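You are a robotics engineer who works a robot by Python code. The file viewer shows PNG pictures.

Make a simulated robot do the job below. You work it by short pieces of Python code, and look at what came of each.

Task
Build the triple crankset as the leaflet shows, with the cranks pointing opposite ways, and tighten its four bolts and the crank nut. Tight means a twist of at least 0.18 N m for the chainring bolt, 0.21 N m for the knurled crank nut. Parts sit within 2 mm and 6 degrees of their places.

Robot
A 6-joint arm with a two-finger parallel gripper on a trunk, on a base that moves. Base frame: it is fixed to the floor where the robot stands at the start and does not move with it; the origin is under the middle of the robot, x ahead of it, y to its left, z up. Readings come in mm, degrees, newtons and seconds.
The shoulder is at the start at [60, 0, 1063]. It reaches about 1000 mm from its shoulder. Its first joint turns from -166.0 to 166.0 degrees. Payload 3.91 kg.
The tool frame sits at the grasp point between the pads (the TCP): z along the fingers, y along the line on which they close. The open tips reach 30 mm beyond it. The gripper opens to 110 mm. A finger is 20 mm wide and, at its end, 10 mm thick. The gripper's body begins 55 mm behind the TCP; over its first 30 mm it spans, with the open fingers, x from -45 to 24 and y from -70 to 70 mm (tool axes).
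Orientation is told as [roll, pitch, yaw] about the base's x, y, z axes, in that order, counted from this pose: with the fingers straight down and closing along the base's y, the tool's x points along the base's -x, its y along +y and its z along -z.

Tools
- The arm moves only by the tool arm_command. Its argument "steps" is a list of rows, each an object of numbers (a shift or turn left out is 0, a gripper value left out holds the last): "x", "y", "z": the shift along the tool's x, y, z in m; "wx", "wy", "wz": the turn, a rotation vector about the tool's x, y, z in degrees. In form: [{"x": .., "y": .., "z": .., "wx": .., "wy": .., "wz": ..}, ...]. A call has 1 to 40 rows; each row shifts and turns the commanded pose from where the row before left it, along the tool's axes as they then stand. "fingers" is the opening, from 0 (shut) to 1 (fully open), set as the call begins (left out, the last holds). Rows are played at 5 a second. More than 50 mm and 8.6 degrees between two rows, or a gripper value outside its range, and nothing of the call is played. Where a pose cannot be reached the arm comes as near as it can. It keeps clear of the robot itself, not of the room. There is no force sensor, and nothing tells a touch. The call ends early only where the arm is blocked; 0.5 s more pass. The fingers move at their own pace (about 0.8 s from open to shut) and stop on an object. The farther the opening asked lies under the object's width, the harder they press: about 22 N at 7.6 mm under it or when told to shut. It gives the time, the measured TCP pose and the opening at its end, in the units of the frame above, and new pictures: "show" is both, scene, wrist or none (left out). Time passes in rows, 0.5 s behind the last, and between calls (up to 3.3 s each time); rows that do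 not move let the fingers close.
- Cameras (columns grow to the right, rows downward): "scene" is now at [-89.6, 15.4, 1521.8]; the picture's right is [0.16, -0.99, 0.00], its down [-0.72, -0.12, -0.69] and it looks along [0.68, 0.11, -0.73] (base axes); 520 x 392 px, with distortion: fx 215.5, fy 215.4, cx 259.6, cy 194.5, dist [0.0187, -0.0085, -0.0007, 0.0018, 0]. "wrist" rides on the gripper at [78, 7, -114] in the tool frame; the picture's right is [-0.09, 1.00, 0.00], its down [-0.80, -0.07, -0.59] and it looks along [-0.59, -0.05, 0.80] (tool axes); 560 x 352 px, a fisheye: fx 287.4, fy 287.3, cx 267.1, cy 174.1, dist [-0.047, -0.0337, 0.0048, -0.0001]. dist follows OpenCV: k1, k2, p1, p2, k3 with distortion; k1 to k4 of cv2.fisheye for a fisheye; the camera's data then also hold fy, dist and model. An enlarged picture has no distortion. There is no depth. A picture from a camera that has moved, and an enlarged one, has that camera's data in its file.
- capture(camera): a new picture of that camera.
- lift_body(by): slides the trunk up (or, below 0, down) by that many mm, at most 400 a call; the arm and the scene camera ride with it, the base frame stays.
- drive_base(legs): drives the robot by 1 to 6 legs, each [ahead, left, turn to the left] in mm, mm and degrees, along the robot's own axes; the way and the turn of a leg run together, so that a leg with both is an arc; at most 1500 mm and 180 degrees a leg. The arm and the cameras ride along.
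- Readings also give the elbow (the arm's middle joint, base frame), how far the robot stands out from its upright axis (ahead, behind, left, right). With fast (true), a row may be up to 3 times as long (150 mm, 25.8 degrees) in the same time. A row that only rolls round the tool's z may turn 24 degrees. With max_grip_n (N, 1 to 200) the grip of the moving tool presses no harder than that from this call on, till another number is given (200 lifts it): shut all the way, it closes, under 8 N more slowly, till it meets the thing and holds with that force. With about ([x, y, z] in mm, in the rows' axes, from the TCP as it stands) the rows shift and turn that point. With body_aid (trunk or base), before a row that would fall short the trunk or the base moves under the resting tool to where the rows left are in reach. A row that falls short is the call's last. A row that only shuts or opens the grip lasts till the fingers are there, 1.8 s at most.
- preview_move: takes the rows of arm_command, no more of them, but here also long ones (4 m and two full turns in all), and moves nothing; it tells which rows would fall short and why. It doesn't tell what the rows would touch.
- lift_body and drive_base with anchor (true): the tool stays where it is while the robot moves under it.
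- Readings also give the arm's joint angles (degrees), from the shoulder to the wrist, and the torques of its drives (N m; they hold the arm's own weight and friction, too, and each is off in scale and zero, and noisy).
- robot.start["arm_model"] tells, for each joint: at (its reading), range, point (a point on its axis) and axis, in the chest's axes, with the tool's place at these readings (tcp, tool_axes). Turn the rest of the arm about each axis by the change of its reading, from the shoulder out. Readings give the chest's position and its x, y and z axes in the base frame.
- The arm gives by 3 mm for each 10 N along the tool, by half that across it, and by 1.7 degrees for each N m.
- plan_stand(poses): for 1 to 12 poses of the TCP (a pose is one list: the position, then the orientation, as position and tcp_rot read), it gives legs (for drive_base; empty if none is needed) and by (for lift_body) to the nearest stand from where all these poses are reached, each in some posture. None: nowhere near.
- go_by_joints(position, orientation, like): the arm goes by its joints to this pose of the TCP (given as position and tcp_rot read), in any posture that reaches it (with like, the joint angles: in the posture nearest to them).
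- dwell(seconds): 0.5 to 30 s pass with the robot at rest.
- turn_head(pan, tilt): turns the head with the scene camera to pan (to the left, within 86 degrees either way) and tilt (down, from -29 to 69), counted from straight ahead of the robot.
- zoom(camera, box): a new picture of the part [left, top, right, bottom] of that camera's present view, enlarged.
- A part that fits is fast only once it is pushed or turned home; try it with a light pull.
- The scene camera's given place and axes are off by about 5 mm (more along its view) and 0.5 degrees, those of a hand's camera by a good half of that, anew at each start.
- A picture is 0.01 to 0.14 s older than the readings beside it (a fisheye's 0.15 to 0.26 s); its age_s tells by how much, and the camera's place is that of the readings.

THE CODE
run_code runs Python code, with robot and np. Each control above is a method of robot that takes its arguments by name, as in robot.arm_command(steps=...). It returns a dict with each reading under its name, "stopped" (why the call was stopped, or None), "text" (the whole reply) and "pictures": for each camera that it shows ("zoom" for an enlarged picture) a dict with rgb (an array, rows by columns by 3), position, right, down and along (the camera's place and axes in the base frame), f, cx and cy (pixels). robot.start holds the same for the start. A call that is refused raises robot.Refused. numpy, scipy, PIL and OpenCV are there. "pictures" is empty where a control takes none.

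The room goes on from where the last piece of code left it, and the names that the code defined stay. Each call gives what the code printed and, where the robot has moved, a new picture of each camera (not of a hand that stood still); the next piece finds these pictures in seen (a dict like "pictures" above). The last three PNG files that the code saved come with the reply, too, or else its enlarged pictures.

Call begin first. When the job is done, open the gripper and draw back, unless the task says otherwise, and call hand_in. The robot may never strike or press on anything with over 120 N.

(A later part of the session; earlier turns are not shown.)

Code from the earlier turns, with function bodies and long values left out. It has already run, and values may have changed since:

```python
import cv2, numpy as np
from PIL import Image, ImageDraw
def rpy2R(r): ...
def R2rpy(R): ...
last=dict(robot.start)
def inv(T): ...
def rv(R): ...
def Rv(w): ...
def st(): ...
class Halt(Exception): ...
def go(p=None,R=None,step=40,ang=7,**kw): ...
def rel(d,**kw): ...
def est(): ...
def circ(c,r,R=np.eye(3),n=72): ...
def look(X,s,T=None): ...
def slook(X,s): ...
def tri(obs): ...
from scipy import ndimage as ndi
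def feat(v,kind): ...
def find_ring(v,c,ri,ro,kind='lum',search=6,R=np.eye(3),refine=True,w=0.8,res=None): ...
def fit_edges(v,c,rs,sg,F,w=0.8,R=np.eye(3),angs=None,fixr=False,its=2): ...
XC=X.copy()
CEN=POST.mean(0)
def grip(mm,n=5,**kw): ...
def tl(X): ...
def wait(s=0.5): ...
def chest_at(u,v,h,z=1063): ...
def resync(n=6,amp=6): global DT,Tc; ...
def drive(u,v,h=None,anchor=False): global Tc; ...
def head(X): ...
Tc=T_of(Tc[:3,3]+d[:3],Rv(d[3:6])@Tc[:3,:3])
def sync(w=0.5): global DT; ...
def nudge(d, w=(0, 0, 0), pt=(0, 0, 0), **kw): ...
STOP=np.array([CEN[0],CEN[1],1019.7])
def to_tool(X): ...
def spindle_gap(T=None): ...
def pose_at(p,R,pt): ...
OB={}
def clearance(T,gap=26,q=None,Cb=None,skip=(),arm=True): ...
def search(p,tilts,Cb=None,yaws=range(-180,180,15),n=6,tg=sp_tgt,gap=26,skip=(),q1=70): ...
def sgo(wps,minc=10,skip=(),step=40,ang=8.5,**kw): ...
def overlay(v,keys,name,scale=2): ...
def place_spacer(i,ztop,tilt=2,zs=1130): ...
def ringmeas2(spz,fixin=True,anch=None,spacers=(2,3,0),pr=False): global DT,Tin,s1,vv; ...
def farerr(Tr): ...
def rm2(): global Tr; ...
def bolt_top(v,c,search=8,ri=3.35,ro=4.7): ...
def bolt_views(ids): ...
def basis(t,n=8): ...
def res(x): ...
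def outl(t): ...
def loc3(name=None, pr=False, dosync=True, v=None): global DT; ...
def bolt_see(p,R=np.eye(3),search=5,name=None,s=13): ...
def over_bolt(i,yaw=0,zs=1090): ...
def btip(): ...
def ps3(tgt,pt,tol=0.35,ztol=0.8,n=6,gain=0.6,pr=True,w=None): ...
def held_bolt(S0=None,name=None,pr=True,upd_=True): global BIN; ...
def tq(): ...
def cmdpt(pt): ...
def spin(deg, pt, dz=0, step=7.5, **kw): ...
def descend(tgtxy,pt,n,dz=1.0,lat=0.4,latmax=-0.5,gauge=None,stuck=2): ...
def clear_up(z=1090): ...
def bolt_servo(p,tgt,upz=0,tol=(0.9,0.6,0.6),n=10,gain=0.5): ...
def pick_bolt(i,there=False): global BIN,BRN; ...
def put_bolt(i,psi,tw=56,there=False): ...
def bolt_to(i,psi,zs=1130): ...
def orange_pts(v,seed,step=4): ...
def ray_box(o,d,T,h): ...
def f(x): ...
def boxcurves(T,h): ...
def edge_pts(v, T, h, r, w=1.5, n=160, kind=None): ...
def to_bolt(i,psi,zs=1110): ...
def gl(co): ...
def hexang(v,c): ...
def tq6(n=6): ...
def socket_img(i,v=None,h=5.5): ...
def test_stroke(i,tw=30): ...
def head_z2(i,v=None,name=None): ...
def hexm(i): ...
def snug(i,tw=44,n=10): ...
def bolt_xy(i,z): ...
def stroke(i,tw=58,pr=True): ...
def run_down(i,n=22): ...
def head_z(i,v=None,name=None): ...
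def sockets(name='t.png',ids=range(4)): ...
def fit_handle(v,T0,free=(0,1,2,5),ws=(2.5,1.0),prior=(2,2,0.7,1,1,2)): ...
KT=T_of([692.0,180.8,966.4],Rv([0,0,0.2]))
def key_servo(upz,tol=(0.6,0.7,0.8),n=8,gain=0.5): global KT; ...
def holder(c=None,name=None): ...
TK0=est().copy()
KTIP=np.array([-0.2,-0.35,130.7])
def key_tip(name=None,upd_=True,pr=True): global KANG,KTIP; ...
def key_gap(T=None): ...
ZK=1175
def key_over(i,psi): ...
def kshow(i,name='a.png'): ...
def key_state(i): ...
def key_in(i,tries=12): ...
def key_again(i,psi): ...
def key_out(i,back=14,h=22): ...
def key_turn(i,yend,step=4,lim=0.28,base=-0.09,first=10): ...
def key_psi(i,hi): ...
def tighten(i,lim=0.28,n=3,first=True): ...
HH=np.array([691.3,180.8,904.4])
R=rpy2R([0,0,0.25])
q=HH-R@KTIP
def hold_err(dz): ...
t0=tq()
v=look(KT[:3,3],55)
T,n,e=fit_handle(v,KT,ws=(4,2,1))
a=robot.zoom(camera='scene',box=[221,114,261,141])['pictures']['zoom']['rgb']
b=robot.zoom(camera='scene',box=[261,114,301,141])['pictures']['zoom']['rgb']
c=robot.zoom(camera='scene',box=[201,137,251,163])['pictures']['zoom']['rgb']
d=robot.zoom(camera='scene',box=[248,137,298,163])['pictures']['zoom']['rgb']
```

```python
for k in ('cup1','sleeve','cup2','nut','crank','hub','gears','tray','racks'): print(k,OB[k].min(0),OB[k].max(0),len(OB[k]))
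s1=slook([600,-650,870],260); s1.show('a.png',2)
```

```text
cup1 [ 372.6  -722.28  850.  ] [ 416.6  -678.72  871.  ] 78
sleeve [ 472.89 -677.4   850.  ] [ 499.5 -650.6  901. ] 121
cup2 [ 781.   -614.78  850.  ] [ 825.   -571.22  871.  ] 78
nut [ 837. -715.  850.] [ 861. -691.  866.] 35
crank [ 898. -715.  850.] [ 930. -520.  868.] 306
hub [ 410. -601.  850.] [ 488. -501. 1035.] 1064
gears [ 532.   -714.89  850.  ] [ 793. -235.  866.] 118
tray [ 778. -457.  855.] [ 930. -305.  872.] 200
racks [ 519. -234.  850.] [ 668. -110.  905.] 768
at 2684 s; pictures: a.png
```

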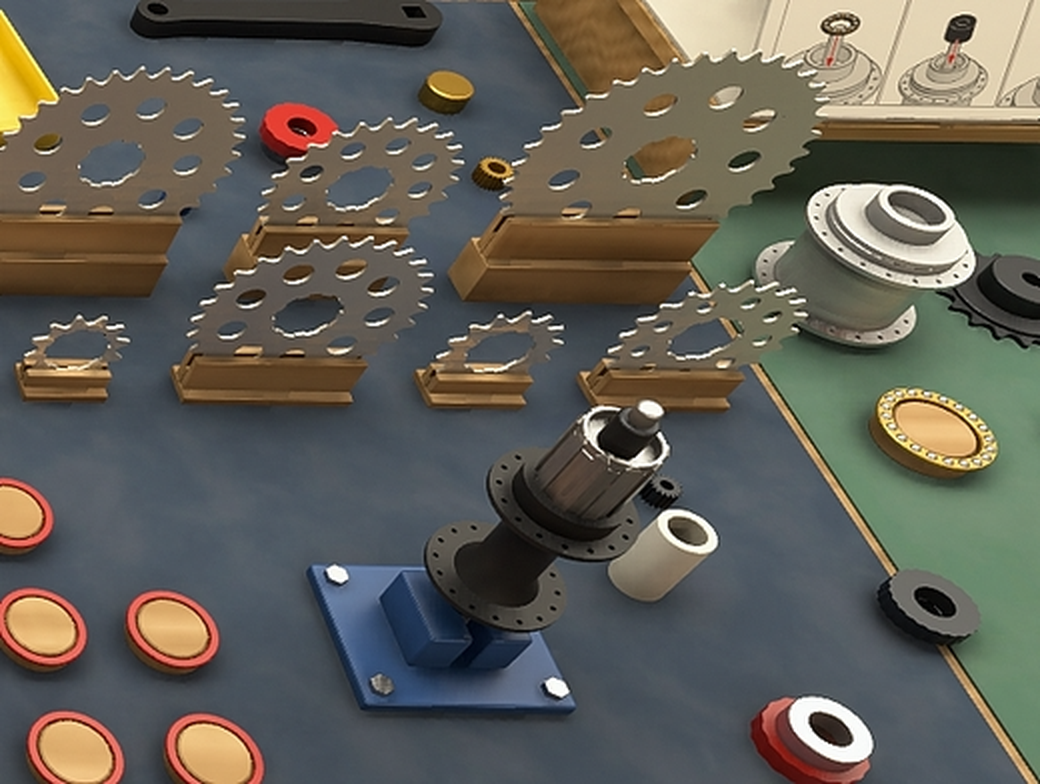

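```python
Cb=chest_at(80,-330,0,1111.5)
CG=np.array([-5,0,30.])
def cup_tgt(t):  # cup top centre in the tool frame
    R=rpy2R([0,t,0]);return CG+R.T@np.array([0,0,6.0])
search([394.6,-700.5,871],[27],Cb=Cb,tg=cup_tgt,gap=46,skip=('cup1',),q1=-50,n=10,yaws=range(-120,120,15))
print('station')
search([CEN[0],CEN[1],928],[27],Cb=Cb,tg=cup_tgt,gap=46,skip=('spindle',),q1=40,n=10,yaws=range(-120,120,15))
for t in (22,25,27,30): print(t,spindle_gap(pose_at([CEN[0],CEN[1],925.5],rpy2R([0,t,0]),cup_tgt(t))))
```

```text
(27, -105, [('sleeve', 51), ('hub', 88), ('gears', 102)], array([57., 56., 82., 22., 63., 34.]))
   (27, -90, [('sleeve', 49), ('hub', 87), ('gears', 102)], array([55., 57., 79., 16., 67., 25.]))
   (27, -15, [('sleeve', 34), ('hub', 68), ('gears', 85)], array([ 41.,  57.,  85., -13.,  62., -18.]))
   (27, 90, [('hub', 32), ('sleeve', 41), ('gears', 101)], array([  52.,   49.,  120., -123.,   20.,  -21.]))
   (27, 0, [('sleeve', 25), ('hub', 63), ('gears', 86)], array([ 39.,  56.,  89., -20.,  57., -25.]))
   (27, 15, [('sleeve', 24), ('hub', 37), ('gears', 85)], array([ 37.,  55.,  95., -28.,  51., -31.]))
station
   (27, 105, [('racks', 125), ('key', 127), ('leafL', 193)], array([-58.,  56.,  76., -21.,  68., -36.]))
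   (27, 90, [('key', 117), ('racks', 128), ('leafL', 190)], array([-56.,  58.,  71., -15.,  75., -27.]))
   (27, 75, [('key', 113), ('racks', 120), ('leafL', 178)], array([-54.,  59.,  67., -10.,  80., -17.]))
   (27, -45, [('racks', 112), ('key', 139), ('leafL', 168)], array([-38.,  51.,  76.,  31.,  60.,  65.]))
   (27, 60, [('key', 110), ('racks', 114), ('leafL', 171)], array([-51.,  60.,  64.,  -4.,  83.,  -7.]))
   (27, -60, [('racks', 108), ('key', 146), ('leafL', 171)], array([-37.,  49.,  81.,  35.,  52.,  75.]))
   (27, -105, [('racks', 107), ('key', 166), ('leafL', 193)], array([-42.,  44.,  93.,  37.,  24., 116.]))
   (27, -90, [('racks', 107), ('key', 162), ('leafL', 190)], array([-40.,  45.,  90.,  39.,  34.,  99.]))
   (27, -30, [('racks', 107), ('key', 126), ('leafL', 168)], array([-39.,  53.,  72.,  27.,  67.,  55.]))
   (27, -75, [('racks', 106), ('key', 155), ('leafL', 178)], array([-38.,  47.,  86.,  38.,  43.,  86.]))
22 -8.5
25 -8.5
27 -8.5
30 -8.5
at 2684 s; pictures: none, as the robot has not moved
```

```python
def spindle_gap2(T,gap,zmin=910):
    Ti=inv(T);m=(1e9,);h=gap/2
    for z in np.arange(zmin,1020.1,1.5):
        r=8.5 if z<=1008 else 4;Q=circ([CEN[0],CEN[1],z],r,n=24)@Ti[:3,:3].T+Ti[:3,3]
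        for k,(lo,hi) in enumerate((([-24,-max(54.5,h+15),-112],[24,max(54.5,h+15),-55]),([-45,-18,-105],[-24,18,-55]),([-10,h,-56],[10,h+15,30]),([-10,-h-15,-56],[10,-h,30]),([-35,-35,-200],[35,35,-110]),([30,-5,-150],[70,22,-112]),([68,-8,-145],[108,26,-102]))):
            d=np.linalg.norm(np.maximum(np.maximum(np.array(lo)-Q,Q-np.array(hi)),0),axis=1).min();m=min(m,(round(d,1),k,z))
    return m
for t in (20,22,25,27,30): print(t,spindle_gap2(pose_at([CEN[0],CEN[1],925.5],rpy2R([0,t,0]),cup_tgt(t)),60))
go([440,200,1160]); drive(20,-330); drive(20,-330,0); drive(80,-330,0); resync(4); head([480,-600,870]); st()
```

```text
20 (np.float64(0.0), 0, np.float64(1007.5))
22 (np.float64(0.2), 0, np.float64(1007.5))
25 (np.float64(1.7), 0, np.float64(1007.5))
27 (np.float64(4.3), 0, np.float64(1007.5))
30 (np.float64(8.9), 0, np.float64(1007.5))
base [  13.45 -342.16   58.1 ] None
base [  21.66 -332.62    0.7 ] None
base [  82.25 -327.8     0.3 ] None
resync [-0.53 -1.54 -0.67  0.05 -0.1   0.03] sd [0.69 0.46 0.91 0.06 0.12 0.1 ]
t2699 cmd [ 383.27 -637.75 1159.71] [ -0.18  -0.02 -58.53] | meas-cmd [-0.11 -0.31 -1.31] [0.01 0.03 0.03] gap 60.5 J [42.5, 15.9, 0.0, 95.1, -0.2, 69.0, 16.4]
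at 2699 s; pictures: scene, wrist
```

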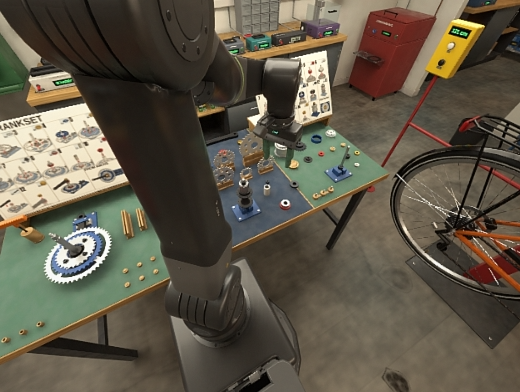

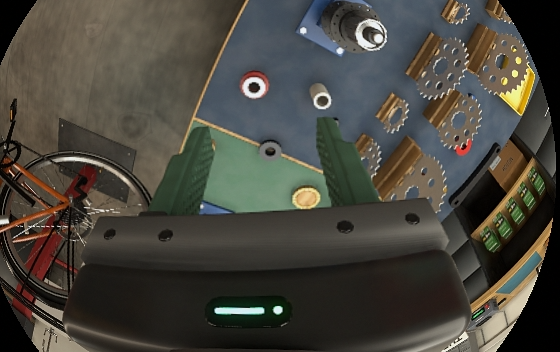

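```python
C1=np.array([394.6,-700.5,868.]); grip(90,2)
OB['blackring']=np.vstack([circ([445,-790,z],22,n=12) for z in (850,862)])
sgo([([394,-690,1160],[0,0,-80]),([394,-685,960],[0,0,-80])]); sync()
c1a=look(C1,36); c1a.show('a.png',1.5)
sgo([([394,-690,960],[0,32,-80]),([396,-712,935],[0,32,-80])],skip=('cup1',)); sync(); st()
c1b=look(C1,36); c1b.show('b.png',1.5)
s1=slook(C1,36); s1.show('c.png',1.5)
```

```text
path clear (39, 'sleeve', array([ 394., -685.,  960.])) joint margin 44 ik 0
path clear (32, 'sleeve', array([ 396., -712.,  935.])) joint margin 36 ik 0
t2705 cmd [ 396. -712.  935.] [  0.  32. -80.] | meas-cmd [-1.18  2.    1.  ] [ 0.11 -0.07 -0.15] gap 90.3 J [54.6, 55.7, 0.0, 75.4, 13.7, 78.5, 19.5]
at 2705 s; pictures: scene, wrist, a.png, b.png, c.png
```

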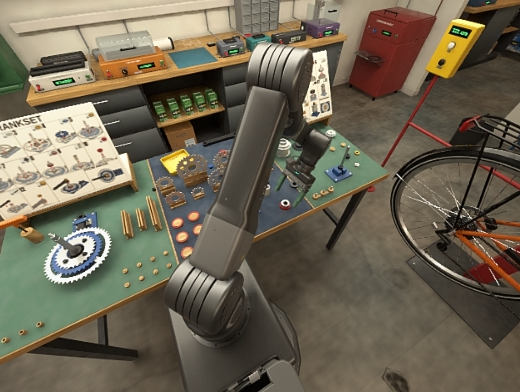

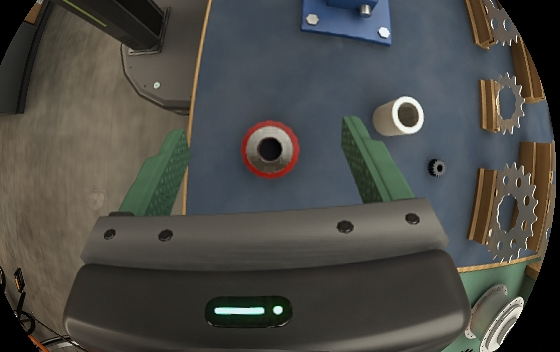

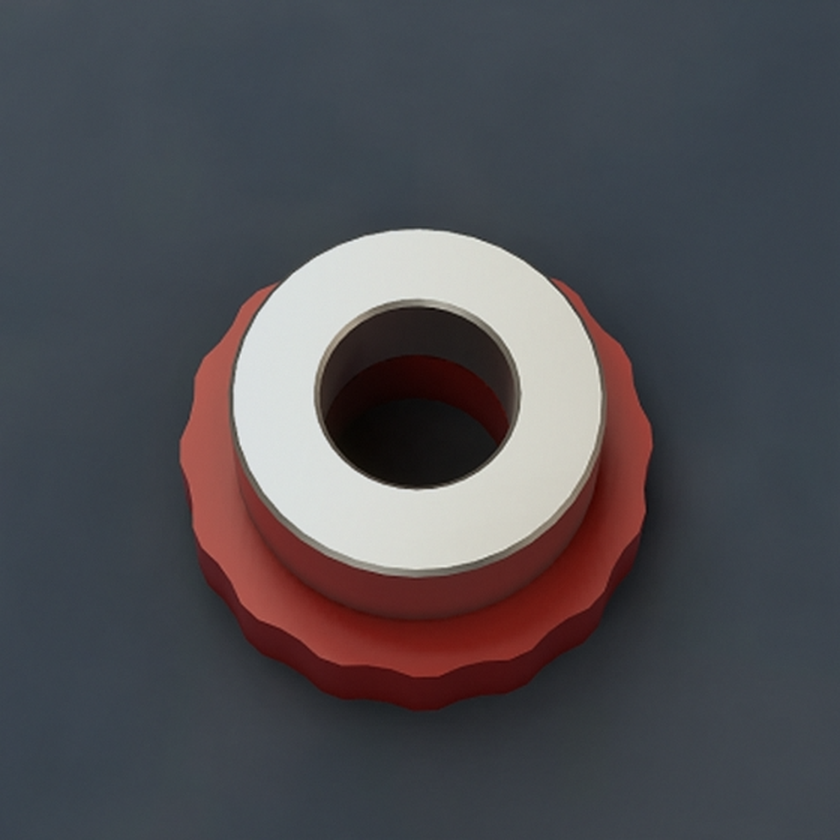

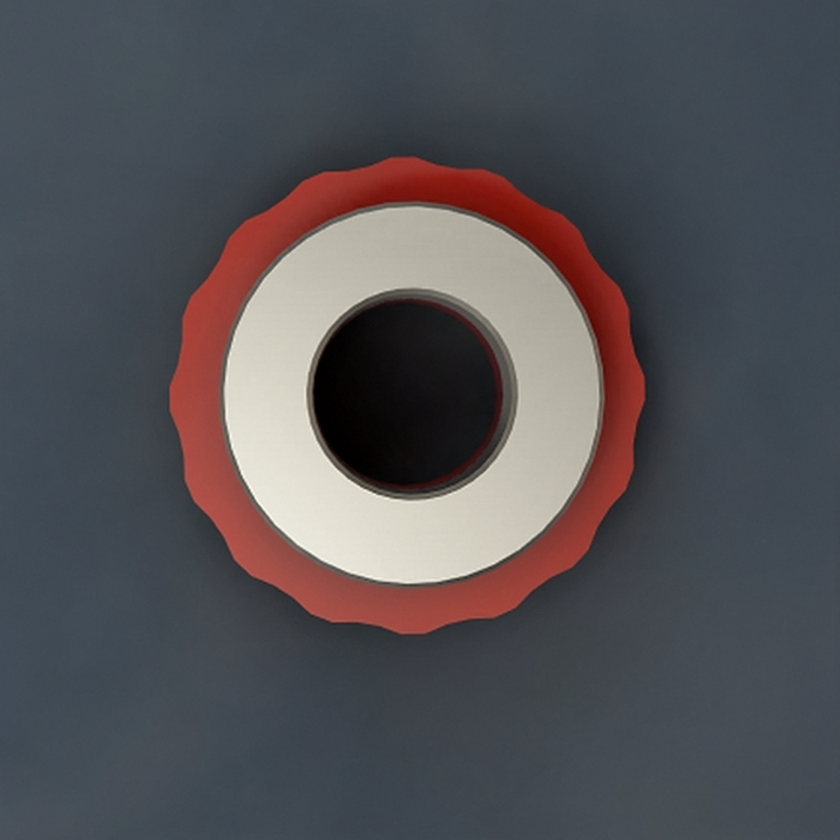

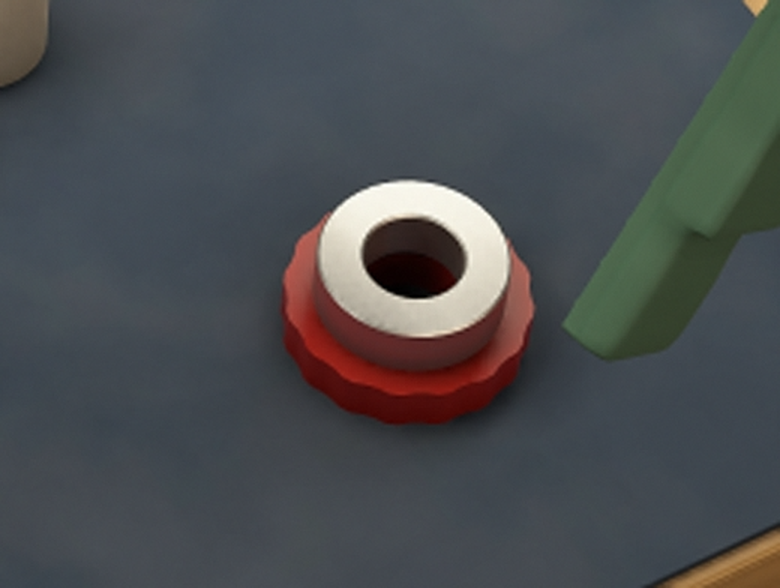

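```python
def disc(v,c,ri,ro,kind='min',search=6,R=np.eye(3),w=0.6):
    c1,inf=find_ring(v,c,ri,ro,kind,search=search,R=R,refine=False)
    c2,rs,inf=fit_edges(v,c1,[ro,ri],[-1,1],ndi.gaussian_filter(feat(v,kind),0.6),w,R,its=3);return c2,np.array(rs),inf
obs=[]
for v in (c1a,c1b):
    c,rs,inf=disc(v,C1+[0,0,2],9.4,16.5,search=8); print(c,rs,inf); obs.append((v,v.proj(c)))
C1,e=tri(obs); print(C1,e)
for v in (c1a,c1b):
    c,rs,inf=disc(v,C1,9.4,16.5); print(c,rs,inf)
c,rs,inf=disc(c1a,C1,9.4,16.5)
c1a.show('a.png',1.5,curves=[circ(c,rs[0]),circ(c-[0,0,0.5],17),circ(c-[0,0,10],17),circ(c-[0,0,10],22),circ(c-[0,0,20],22),circ(c-[0,0,10],8.9),circ(c-[0,0,20],8.9)])
```

```text
[ 394.71 -700.17  870.  ] [16.44  9.24] {'rms': 0.014, 'n': 180}
[ 395.46 -701.72  870.  ] [16.5   9.29] {'rms': 0.01, 'n': 177}
[ 395.08 -701.77  866.53] [0.27 0.27]
[ 394.82 -701.81  866.53] [16.71  9.39] {'rms': 0.014, 'n': 180}
[ 395.34 -701.73  866.53] [16.77  9.44] {'rms': 0.01, 'n': 178}
at 2705 s; pictures: a.png
```

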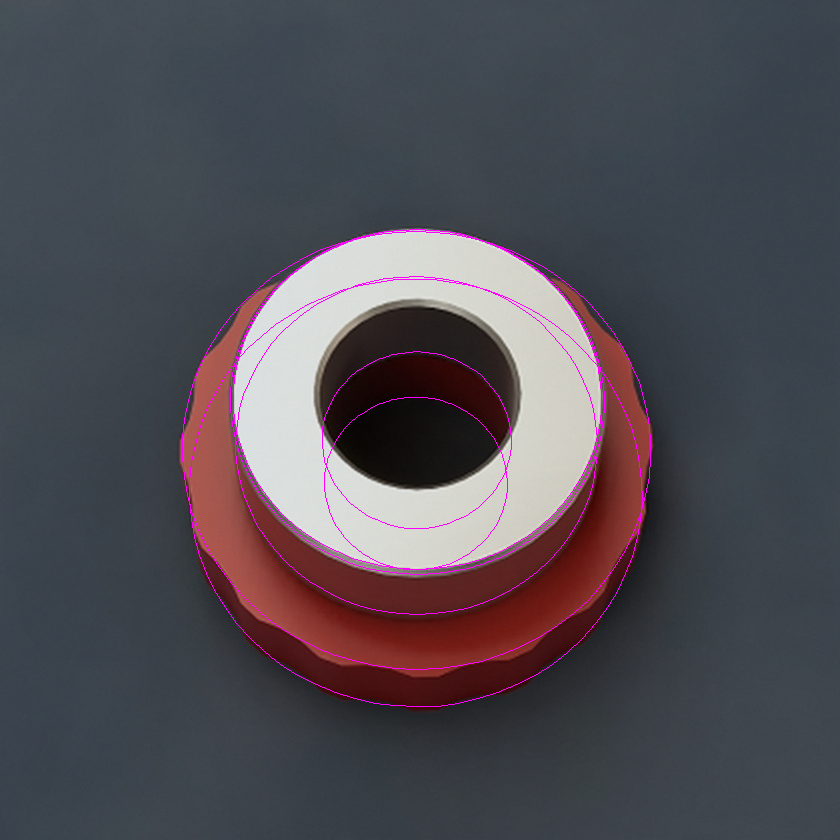

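```python
C1=np.array([395,-701,870.]); TIL=32
CT=CG+rpy2R([0,TIL,0]).T@np.array([0,0,7.0]); print(CT)
def part_see(p,ri,ro,kind='min',R=np.eye(3),search=5,name=None):
    v=look(p,ro*1.7);c,rs,inf=disc(v,p,ri,ro,kind,search,R);o=v.T[:3,3];c2=o+(c-o)*(ro+ri)/rs.sum()
    if name: v.show(name,1.5,curves=[circ(c,rs[0],R),circ(c,rs[1],R)])
    return c,c2,rs,inf,v
def part_servo(p,tgt,ri,ro,upz=0,kind='min',tol=(0.8,0.7,0.7),n=8,gain=0.5,nmin=100):
    for i in range(n+1):
        sync();c,c2,rs,inf,v=part_see(p,ri,ro,kind)
        if inf['n']<nmin or abs(c2[2]-p[2])>4: raise Halt('part not seen %s %s %s'%(inf,c2,rs))
        p=c;d=(c+c2)/2+[0,0,upz]-tl(tgt);dt=Rv([0,0,-R2rpy(Tc[:3,:3])[2]])@d
        if (np.abs(dt)<tol).all() or i==n: print('  part',c,'z by size %.1f'%c2[2],rs,'err',dt,i);return p,dt
        nudge(d*(gain if np.linalg.norm(d)<2.5 else 0.9),step=7)
grip(52,3)
part_servo(C1,CT,9.28,16.5,upz=20,tol=(1.5,1.5,2),n=3); part_servo(C1,CT,9.28,16.5,upz=4,tol=(1.5,1.5,1.5),n=3); part_servo(C1,CT,9.28,16.5)
v=look(C1,40); v.show('a.png',1.5); s1=slook(C1,36); s1.show('c.png',1.5); st()
```

```text
[-1.29  0.   24.06]
  part [ 394.4  -700.82  870.  ] z by size 869.6 [16.46  9.27] err [-0.51 -0.31 -0.61] 2
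  part [ 395.29 -700.65  870.  ] z by size 869.5 [16.44  9.26] err [-0.21 -0.58 -1.35] 1
  part [ 394.68 -701.39  870.  ] z by size 869.8 [16.47  9.27] err [ 0.02  0.52 -0.67] 1
t2713 cmd [ 396.35 -714.24  890.64] [  0.  32. -80.] | meas-cmd [-0.27  1.46  1.36] [0.18 0.12 0.05] gap 52.1 J [54.6, 60.5, 0.0, 74.3, 13.9, 75.0, 18.6]
at 2713 s; pictures: scene, wrist, a.png, c.png
```

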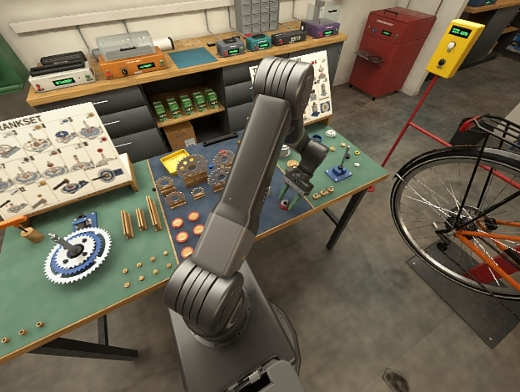

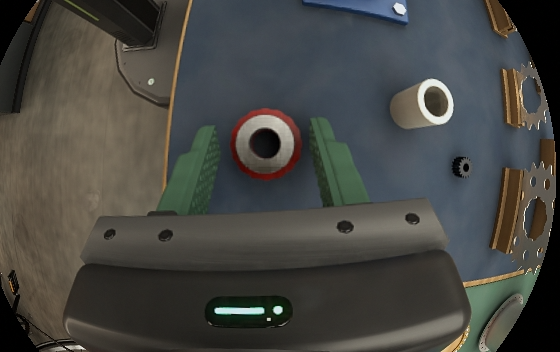

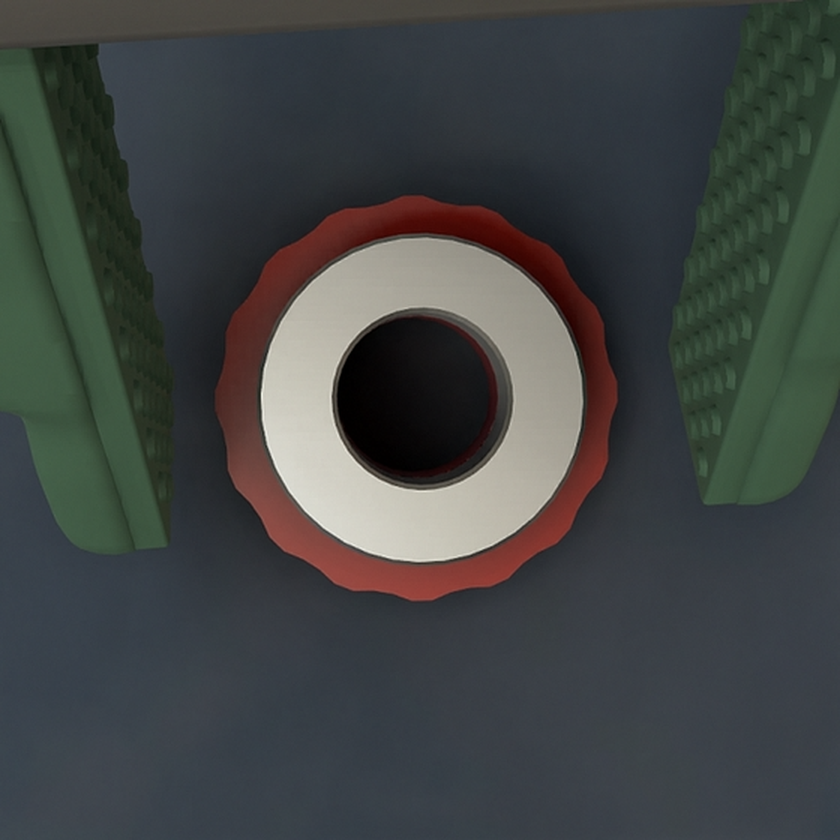

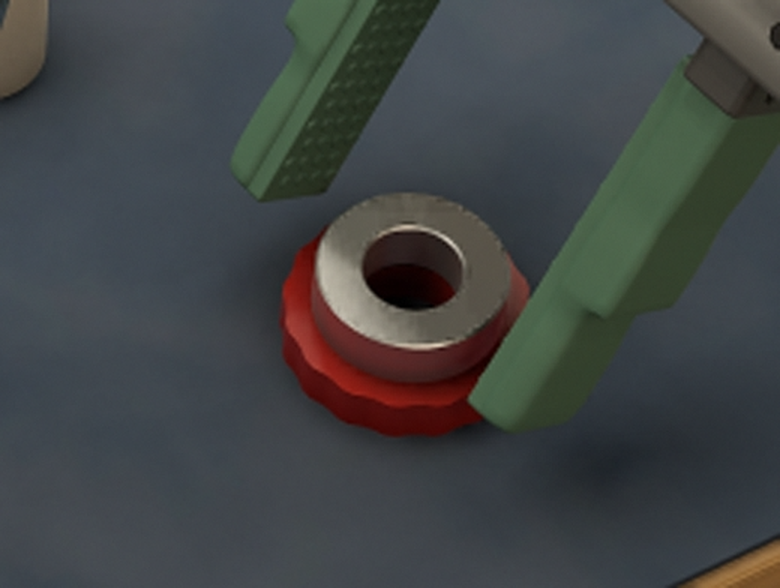

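```python
sync(); PRN=est()[:3,:3].T.copy()
grip(0,6); wait(); sync(); st()
def held(ri,ro,kind='min',name=None,pr=True):
    global PIN
    R=est()[:3,:3]@PRN;c,c2,rs,inf,v=part_see(tl(PIN),ri,ro,kind,R,3,name)
    if pr: print('held',to_tool(c),to_tool(c2),rs,inf)
    if inf['n']>90: PIN=to_tool(c2)
    return v
PIN=CT.copy(); held(9.27,16.47)
assert 31.5<last['finger_gap']<35
rel([0,0,8],step=3); rel([0,0,50],step=12); sync(); v=held(9.27,16.47)
R=est()[:3,:3]@PRN; c=tl(PIN)
v.show('a.png',1.5,curves=[circ(c,16.5,R),circ(c-R[:,2]*20,8.75,R),circ(c-R[:,2]*11,21.6,R)])
```

```text
t2716 cmd [ 396.35 -714.24  890.64] [  0.  32. -80.] | meas-cmd [-0.49  1.49  0.16] [-0.04  0.25 -0.14] gap 32.8 J [54.5, 60.5, 0.0, 74.4, 13.7, 74.9, 18.9]
held [-0.92  0.   24.3 ] [-1.31 -0.04 24.94] [16.39  9.23] {'rms': 0.009, 'n': 166}
held [-1.26 -0.08 24.97] [-1.4  -0.1  25.22] [16.44  9.25] {'rms': 0.011, 'n': 158}
at 2719 s; pictures: scene, wrist, a.png
```

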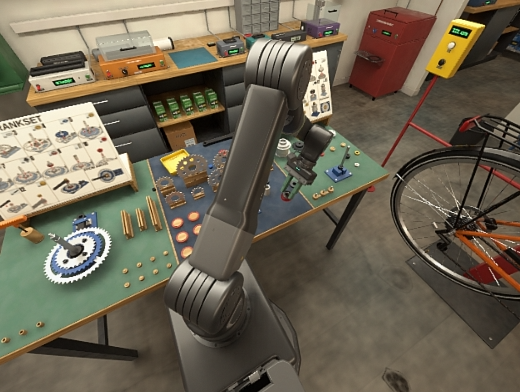

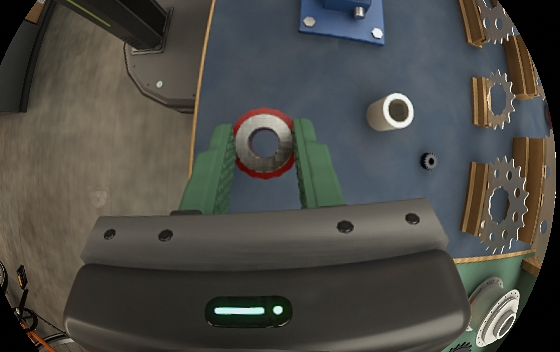

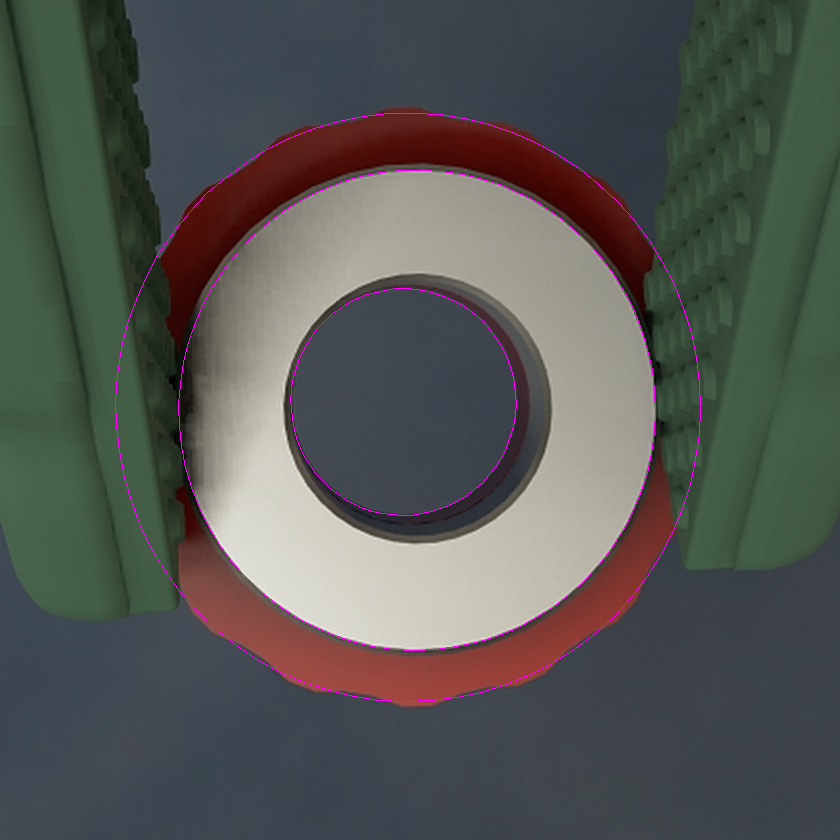

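```python
def pbot(h): return PIN+PRN@np.array([0,0,-h])
def Rup(yaw): return Rv([0,0,yaw-YAW0])@PRN.T   # tool orientation that keeps the part upright
YAW0=-80
for y in (0,-20,-45,-90): print(y,clearance(pose_at([CEN[0],CEN[1],908.5],Rup(y),pbot(20)),34,skip=('spindle',),q=[-40,55,70,20,60,30]),spindle_gap2(pose_at([CEN[0],CEN[1],908.5],Rup(y),pbot(20)),50))
R=Rup(0); q=np.array([CEN[0],CEN[1],1050])-R@pbot(20)
sgo([([396,-714,1150],None),([460,-340,1170],Rup(-40)),([q[0],q[1],1150],R),(q,R)]); head(CEN+[0,0,50]); sync(); st()
v=loc3('a.png',pr=True); print(tl(pbot(20))-CEN,rv(est()[:3,:3]@PRN))
v=held(9.27,16.47); v.show('b.png',1.5,curves=[circ(STOP,3),circ(STOP-[0,0,11.8],8.49),circ(tl(pbot(20)),8.75)])
```

```text
0 ([('key', 103), ('racks', 112), ('leafL', 149)], array([-40.,  60.,  61.,  20.,  85.,  34.]), np.float64(0.0), 30) (np.float64(13.0), 0, np.float64(1007.5))
-20 ([('racks', 110), ('key', 115), ('leafL', 155)], array([-37.,  57.,  67.,  27.,  77.,  47.]), np.float64(0.0), 38) (np.float64(13.0), 0, np.float64(1007.5))
-45 ([('racks', 105), ('key', 139), ('leafL', 162)], array([-35.,  52.,  75.,  36.,  64.,  61.]), np.float64(0.0), 51) (np.float64(13.0), 0, np.float64(1007.5))
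-90 ([('racks', 99), ('key', 167), ('leafL', 188)], array([-36.,  45.,  90.,  49.,  34.,  88.]), np.float64(0.0), 62) (np.float64(13.0), 0, np.float64(1007.5))
path clear (42, 'spindle', array([ 540.,   26., 1092.])) joint margin 9 ik 0
t2728 cmd [ 539.94   25.54 1092.09] [ 0.04 32.22  0.01] | meas-cmd [-0.7   0.41 -0.59] [ 0.05 -0.02 -0.14] gap 32.8 J [-40.1, 48.4, 0.0, 57.5, 20.6, 98.9, 39.2]
loc3 n 182 e 0.030 shift [0.23 0.81 0.88] [-0.01  0.07  0.  ]
[  0.13   0.92 142.02] [ 0.06  0.03 79.87]
held [-1.42 -0.1  25.21] [-1.4  -0.1  25.18] [16.47  9.27] {'rms': 0.013, 'n': 146}
at 2729 s; pictures: scene, wrist, a.png, b.png
```

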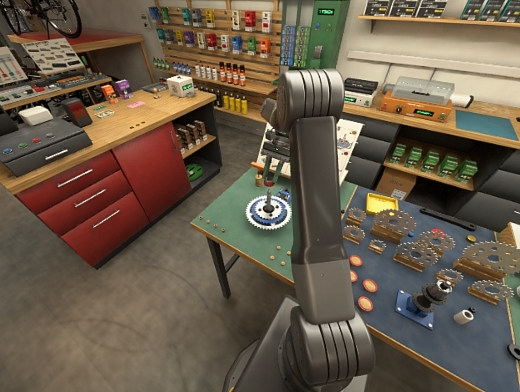

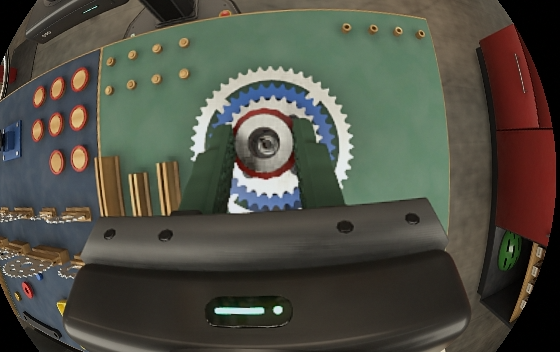

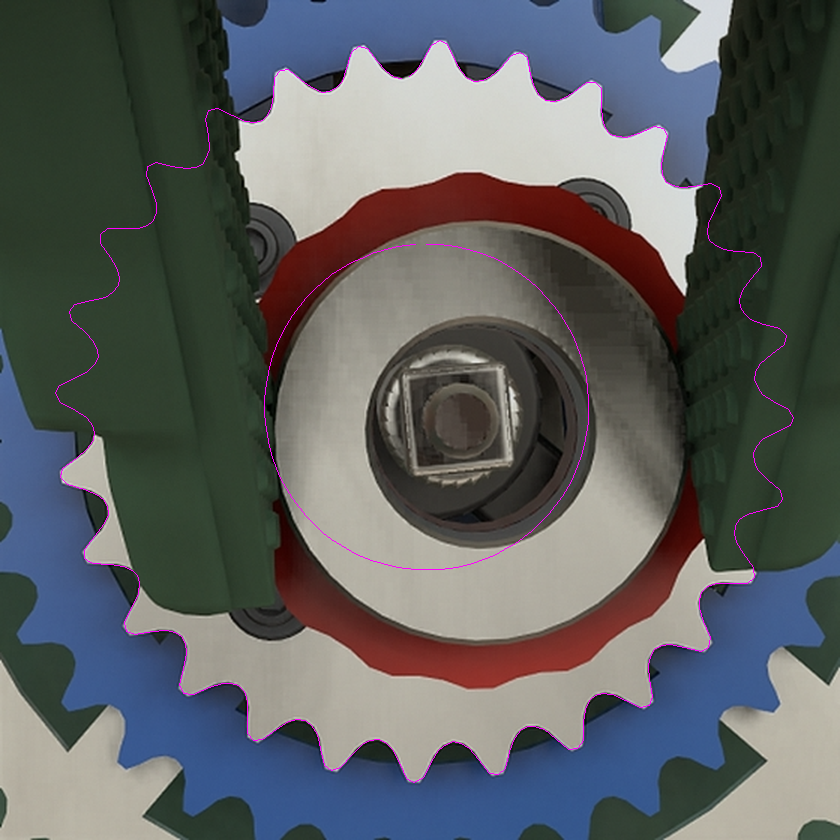

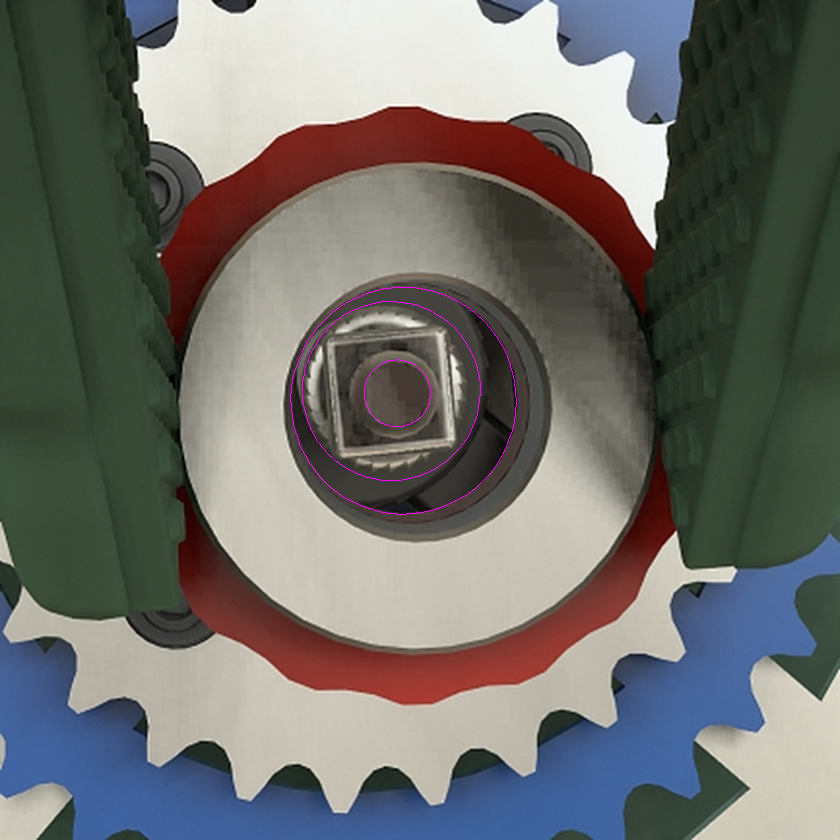

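```python
def ax(z): return np.array([CEN[0],CEN[1],z])
def slide(pt,z_end,dz,lat=0.3,flim=4.0,t0=None,gauge=None,pr=True):
    gauge=gauge or loc3;gauge();t0=tq() if t0 is None else t0
    while True:
        p=tl(pt)-ax(0)
        if p[2]<z_end+0.5: return True
        s_=min(dz,p[2]-z_end+0.2);nudge([-p[0]*lat,-p[1]*lat,-s_],pt=pt,step=2.5);v=gauge();p2=tl(pt)-ax(0);dq=tq()-t0
        if pr: print('  ',p2,'n',getattr(v,'n',0),'dtq',dq[[0,1,3,4,5]])
        if dq[1]>flim: return False
PB=pbot(20)
ps3(ax(1026),PB,tol=1.2,ztol=2,n=3); ps3(ax(1010.5),PB,tol=0.45,ztol=1,n=8,gain=0.4); T0q=tq()
print(slide(PB,1003,1.5,t0=T0q))
v=held(9.27,16.47); v.show('b.png',1.5,curves=[circ(STOP,3),circ(tl(pbot(20)),8.75)])
s1=slook(ax(1005),40); s1.show('a.png',1.5)
```

```text
n 182 e0.03 err [ -0.15  -0.9  -23.77]
  n 184 e0.02 err [ 0.18  1.   -1.32]
  n 183 e0.02 err [  0.15   0.77 -17.1 ]
  n 184 e0.02 err [ 0.53 -0.18  0.55]
  n 185 e0.03 err [-0.36 -0.31  0.65]
  n 184 e0.03 err [-0.32 -0.24  0.85]
   [   0.55    0.95 1008.85] n 185 dtq [-0.02 -0.19 -0.02  0.01  0.03]
   [   1.07    0.16 1006.34] n 188 dtq [-0.02 -0.05  0.01  0.02  0.02]
   [   0.37   -0.01 1005.  ] n 186 dtq [ 0.04 -0.09 -0.05  0.01  0.  ]
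   [   0.63    0.7  1004.38] n 186 dtq [-0.04 -0.26  0.    0.    0.04]
   [   0.34   -0.02 1003.09] n 186 dtq [ 0.35  0.07  0.12 -0.19  0.02]
True
held [-1.4  -0.1  25.18] [-1.39 -0.1  25.16] [16.47  9.27] {'rms': 0.013, 'n': 145}
at 2740 s; pictures: scene, wrist, b.png, a.png
```

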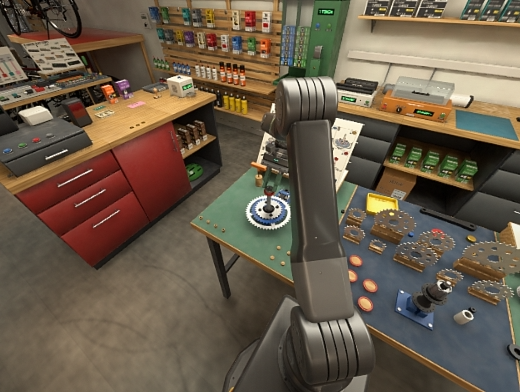

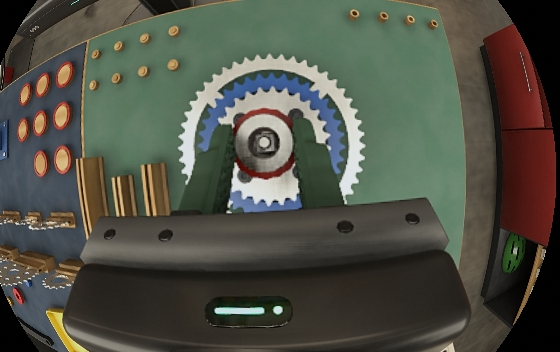

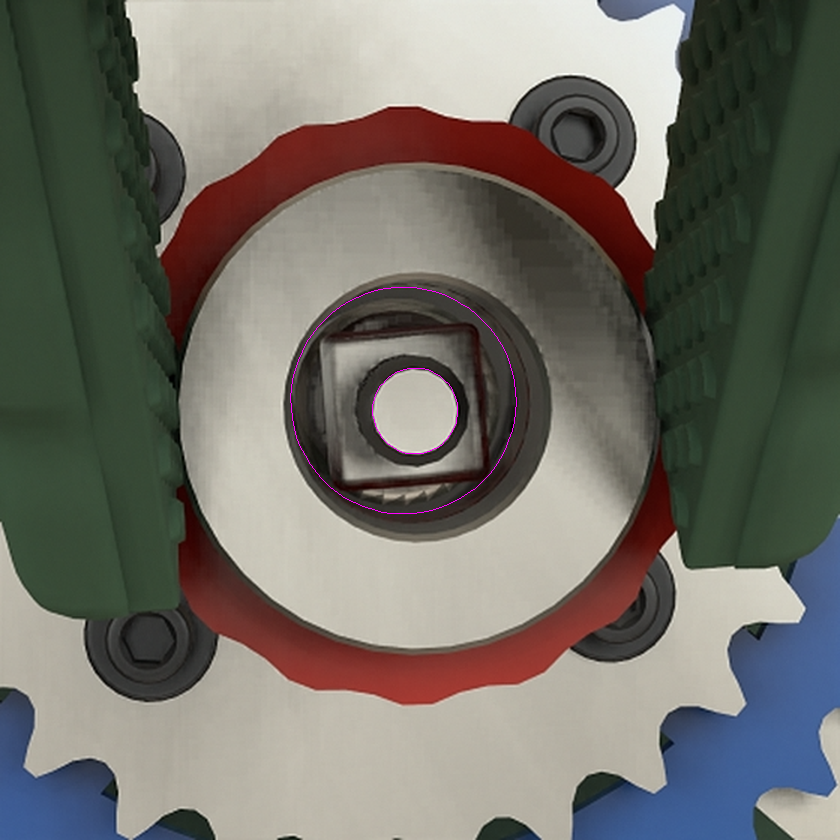

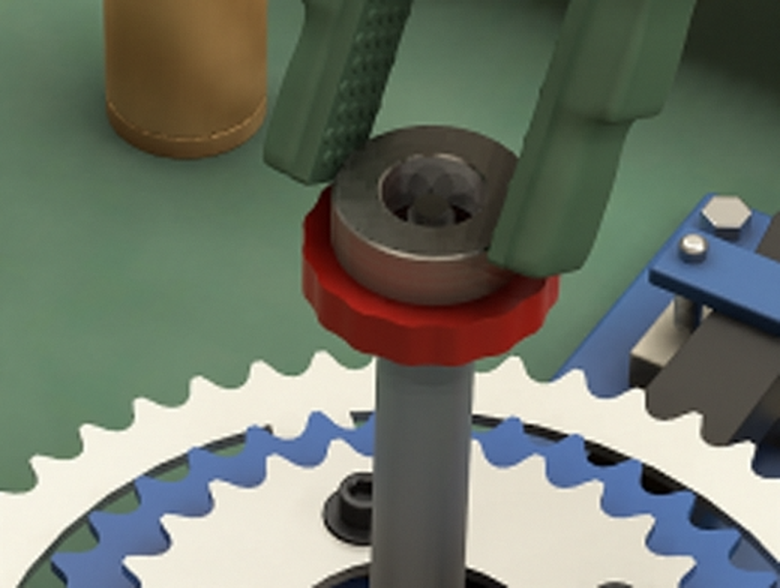

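```python
ok=slide(PB,996,3,t0=T0q) and slide(PB,988,1.5,t0=T0q,flim=3) and slide(PB,913,7,t0=T0q,lat=0.4,flim=4); print(ok, spindle_gap2(est(),34)); st()
v=held(9.27,16.47); v=look(ax(930),40); v.show('b.png',1.5)
s1=slook(ax(950),75); s1.show('a.png',1.5)
```

```text
[ -0.11   0.43 999.44] n 186 dtq [ 0.04 -0.39  0.03  0.02  0.05]
   [ -0.24   0.14 996.47] n 189 dtq [-0.07 -0.02  0.04  0.02  0.02]
   [  0.15   0.89 995.27] n 189 dtq [-0.14 -0.29  0.2   0.08  0.  ]
   [ -0.09  -0.02 993.96] n 187 dtq [-0.04 -0.14  0.03  0.02  0.01]
   [ -0.47  -0.49 991.87] n 188 dtq [-0.41 -0.21  0.21  0.01 -0.05]
   [  0.15  -0.06 991.05] n 189 dtq [ 0.87  0.02  0.48 -0.36  0.  ]
   [ -0.06  -0.18 989.3 ] n 190 dtq [ 1.23  0.37  0.99 -0.57  0.26]
   [ -0.37  -0.12 987.11] n 193 dtq [-0.08 -0.29  1.17 -0.09  0.34]
   [  0.21  -0.   981.23] n 199 dtq [ 1.39 -0.2   0.6  -0.6  -0.01]
   [  0.04  -0.15 975.68] n 200 dtq [ 1.5   0.26  0.51 -0.68 -0.01]
   [ -0.01  -0.22 968.14] n 205 dtq [ 1.18  0.1   1.31 -0.59  0.29]
   [  0.    -0.18 960.79] n 196 dtq [ 0.83  0.24  1.76 -0.42  0.44]
   [ -0.52  -0.08 953.4 ] n 195 dtq [ 0.06 -0.53  1.48 -0.05  0.38]
   [  0.21   0.1  947.39] n 188 dtq [-0.01 -0.99  0.63  0.06  0.04]
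   [  0.02  -0.12 939.83] n 190 dtq [ 1.17 -0.57  1.63 -0.52  0.3 ]
   [ -0.    -0.23 932.77] n 195 dtq [ 1.45 -0.2   0.94 -0.64 -0.03]
   [ -0.29  -0.12 924.72] n 210 dtq [ 0.04 -1.17  1.81 -0.02  0.39]
   [ -0.46  -0.04 917.92] n 220 dtq [ 0.27 -0.7   1.67 -0.14  0.3 ]
   [  0.    -0.17 912.74] n 221 dtq [ 1.25 -0.43  2.11 -0.53  0.35]
True (np.float64(8.3), 2, np.float64(934.0))
t2766 cmd [539.67  24.77 954.08] [ 0.04 32.22  0.01] | meas-cmd [ 0.23 -0.7   0.82] [ 0.14 -0.02 -0.19] gap 32.8 J [-39.9, 58.8, 0.0, 62.2, 20.5, 84.7, 33.7]
held [-1.55 -0.23 25.06] [-0.89 -0.15 23.94] [16.68  9.27] {'rms': 0.085, 'n': 82}
at 2766 s; pictures: scene, wrist, b.png, a.png
```

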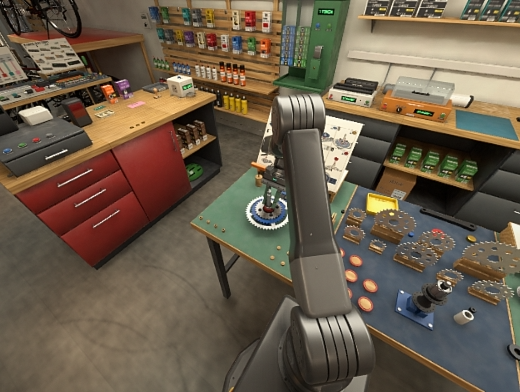

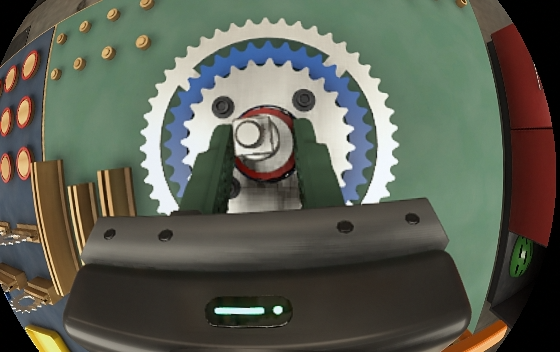

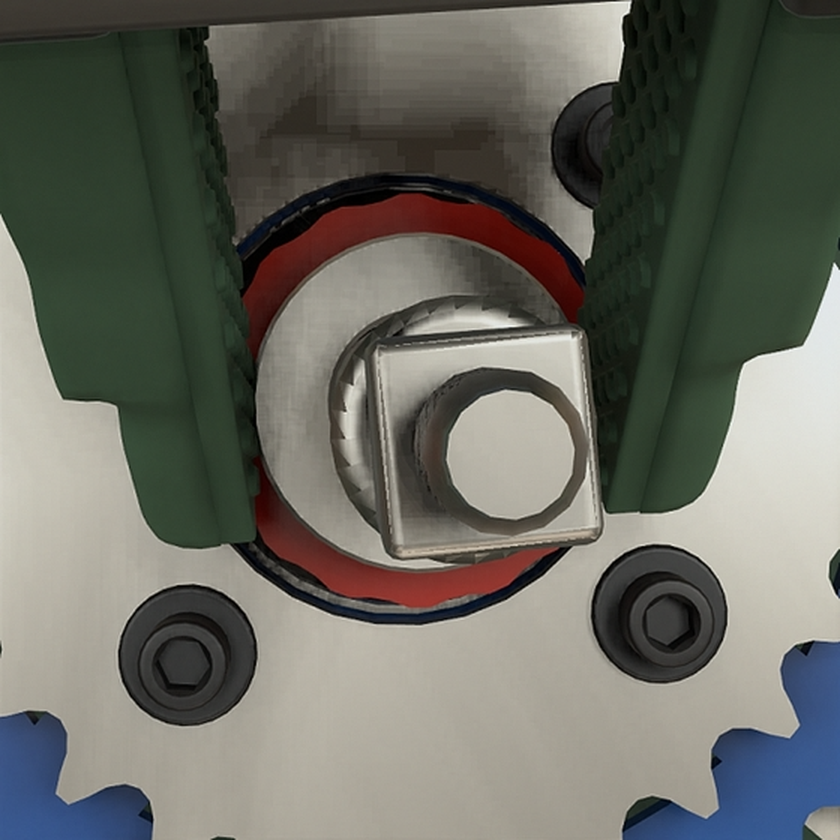

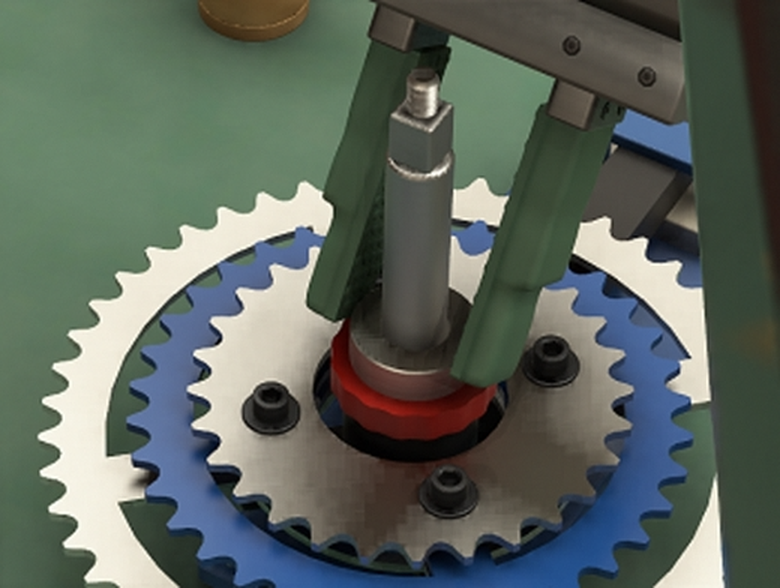

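```python
def seat(pt,n=12,dz=1.0,flim=4.5,gauge=None):
    gauge=gauge or loc3;gauge();t0=tq();z=[tl(pt)[2]]
    for k in range(n):
        nudge([0,0,-dz],pt=pt);gauge();p=tl(pt)-ax(0);dq=tq()-t0;z.append(p[2]);print('  ',p,'dtq',dq[[0,1,3,4,5]])
        if dq[1]>flim: return True
    return False
seat(PB)
v=held(9.27,16.47); s1=slook(ax(918),40); s1.show('a.png',1.5)
```

```text
[  0.03  -0.21 911.81] dtq [ 0.11  0.16  0.01 -0.04  0.02]
   [  0.01  -0.22 910.76] dtq [ 0.04  0.22  0.05 -0.03 -0.01]
   [ -0.36  -0.06 910.47] dtq [-0.19  0.47  0.    0.12  0.13]
   [ -0.3   -0.09 909.93] dtq [ 0.07  1.03  0.19  0.02 -0.11]
   [ -0.32  -0.07 909.93] dtq [-1.08  1.54  0.07  0.41 -0.44]
   [ -0.32  -0.08 909.89] dtq [-1.27  2.92  0.26  0.48 -0.79]
   [ -0.34  -0.04 909.9 ] dtq [-1.17  4.13  0.51  0.42 -1.13]
   [ -0.34  -0.09 909.89] dtq [ 0.17  5.13  1.23 -0.16 -1.41]
held [-1.39 -0.09 25.16] [-1.36 -0.09 25.11] [16.47  9.28] {'rms': 0.031, 'n': 68}
at 2774 s; pictures: scene, wrist, a.png
```

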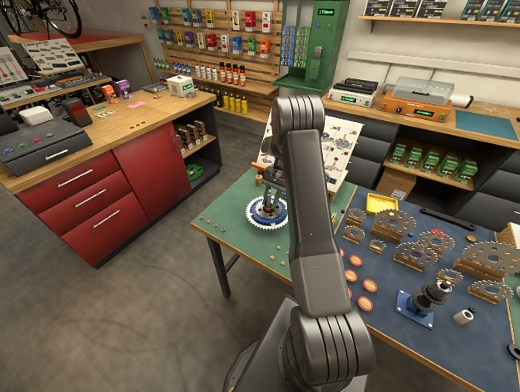

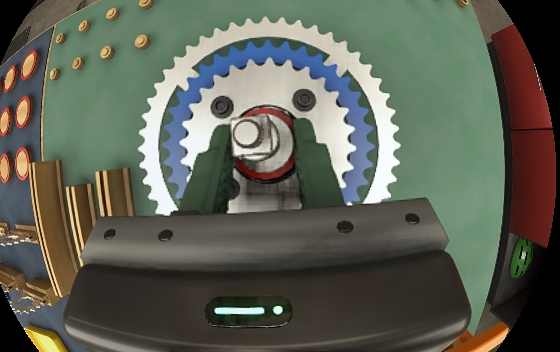

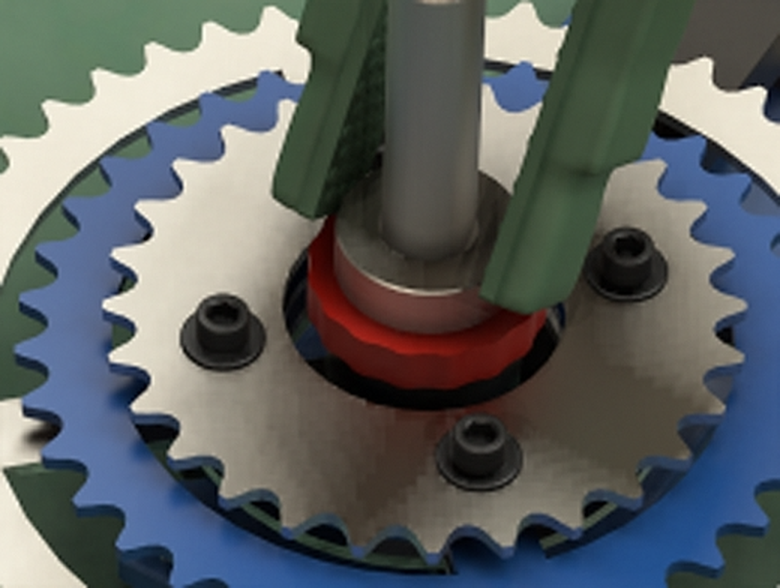

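```python
nudge([0,0,3.2],pt=PB,step=1.6); grip(50,5); wait(); rel([0,0,15],step=5); rel([0,0,125],step=20)
sgo([([500,25,1110],[0,0,0]),([445,25,1010],[0,0,0])]); grip(90,3); loc3(pr=True)
v=look(ax(925),42); c,rs,inf=fit_edges(v,ax(929.5),[16.47],[-1],feat(v,'min'),1.2,angs=np.arange(50,310,3),its=3); print(c,rs,inf)
v.show('a.png',2,curves=[circ(ax(929.9),16.47),circ(ax(908.9),22)])
```

```text
path clear (44, 'spindle', array([ 472.,   25., 1060.])) joint margin 27 ik 0
loc3 n 301 e 0.031 shift [ 0.29  0.42 -0.14] [-0.01  0.01  0.04]
[528.06  25.24 929.5 ] [np.float64(16.516760069962835)] {'rms': 0.021, 'n': 69}
at 2783 s; pictures: scene, wrist, a.png
```

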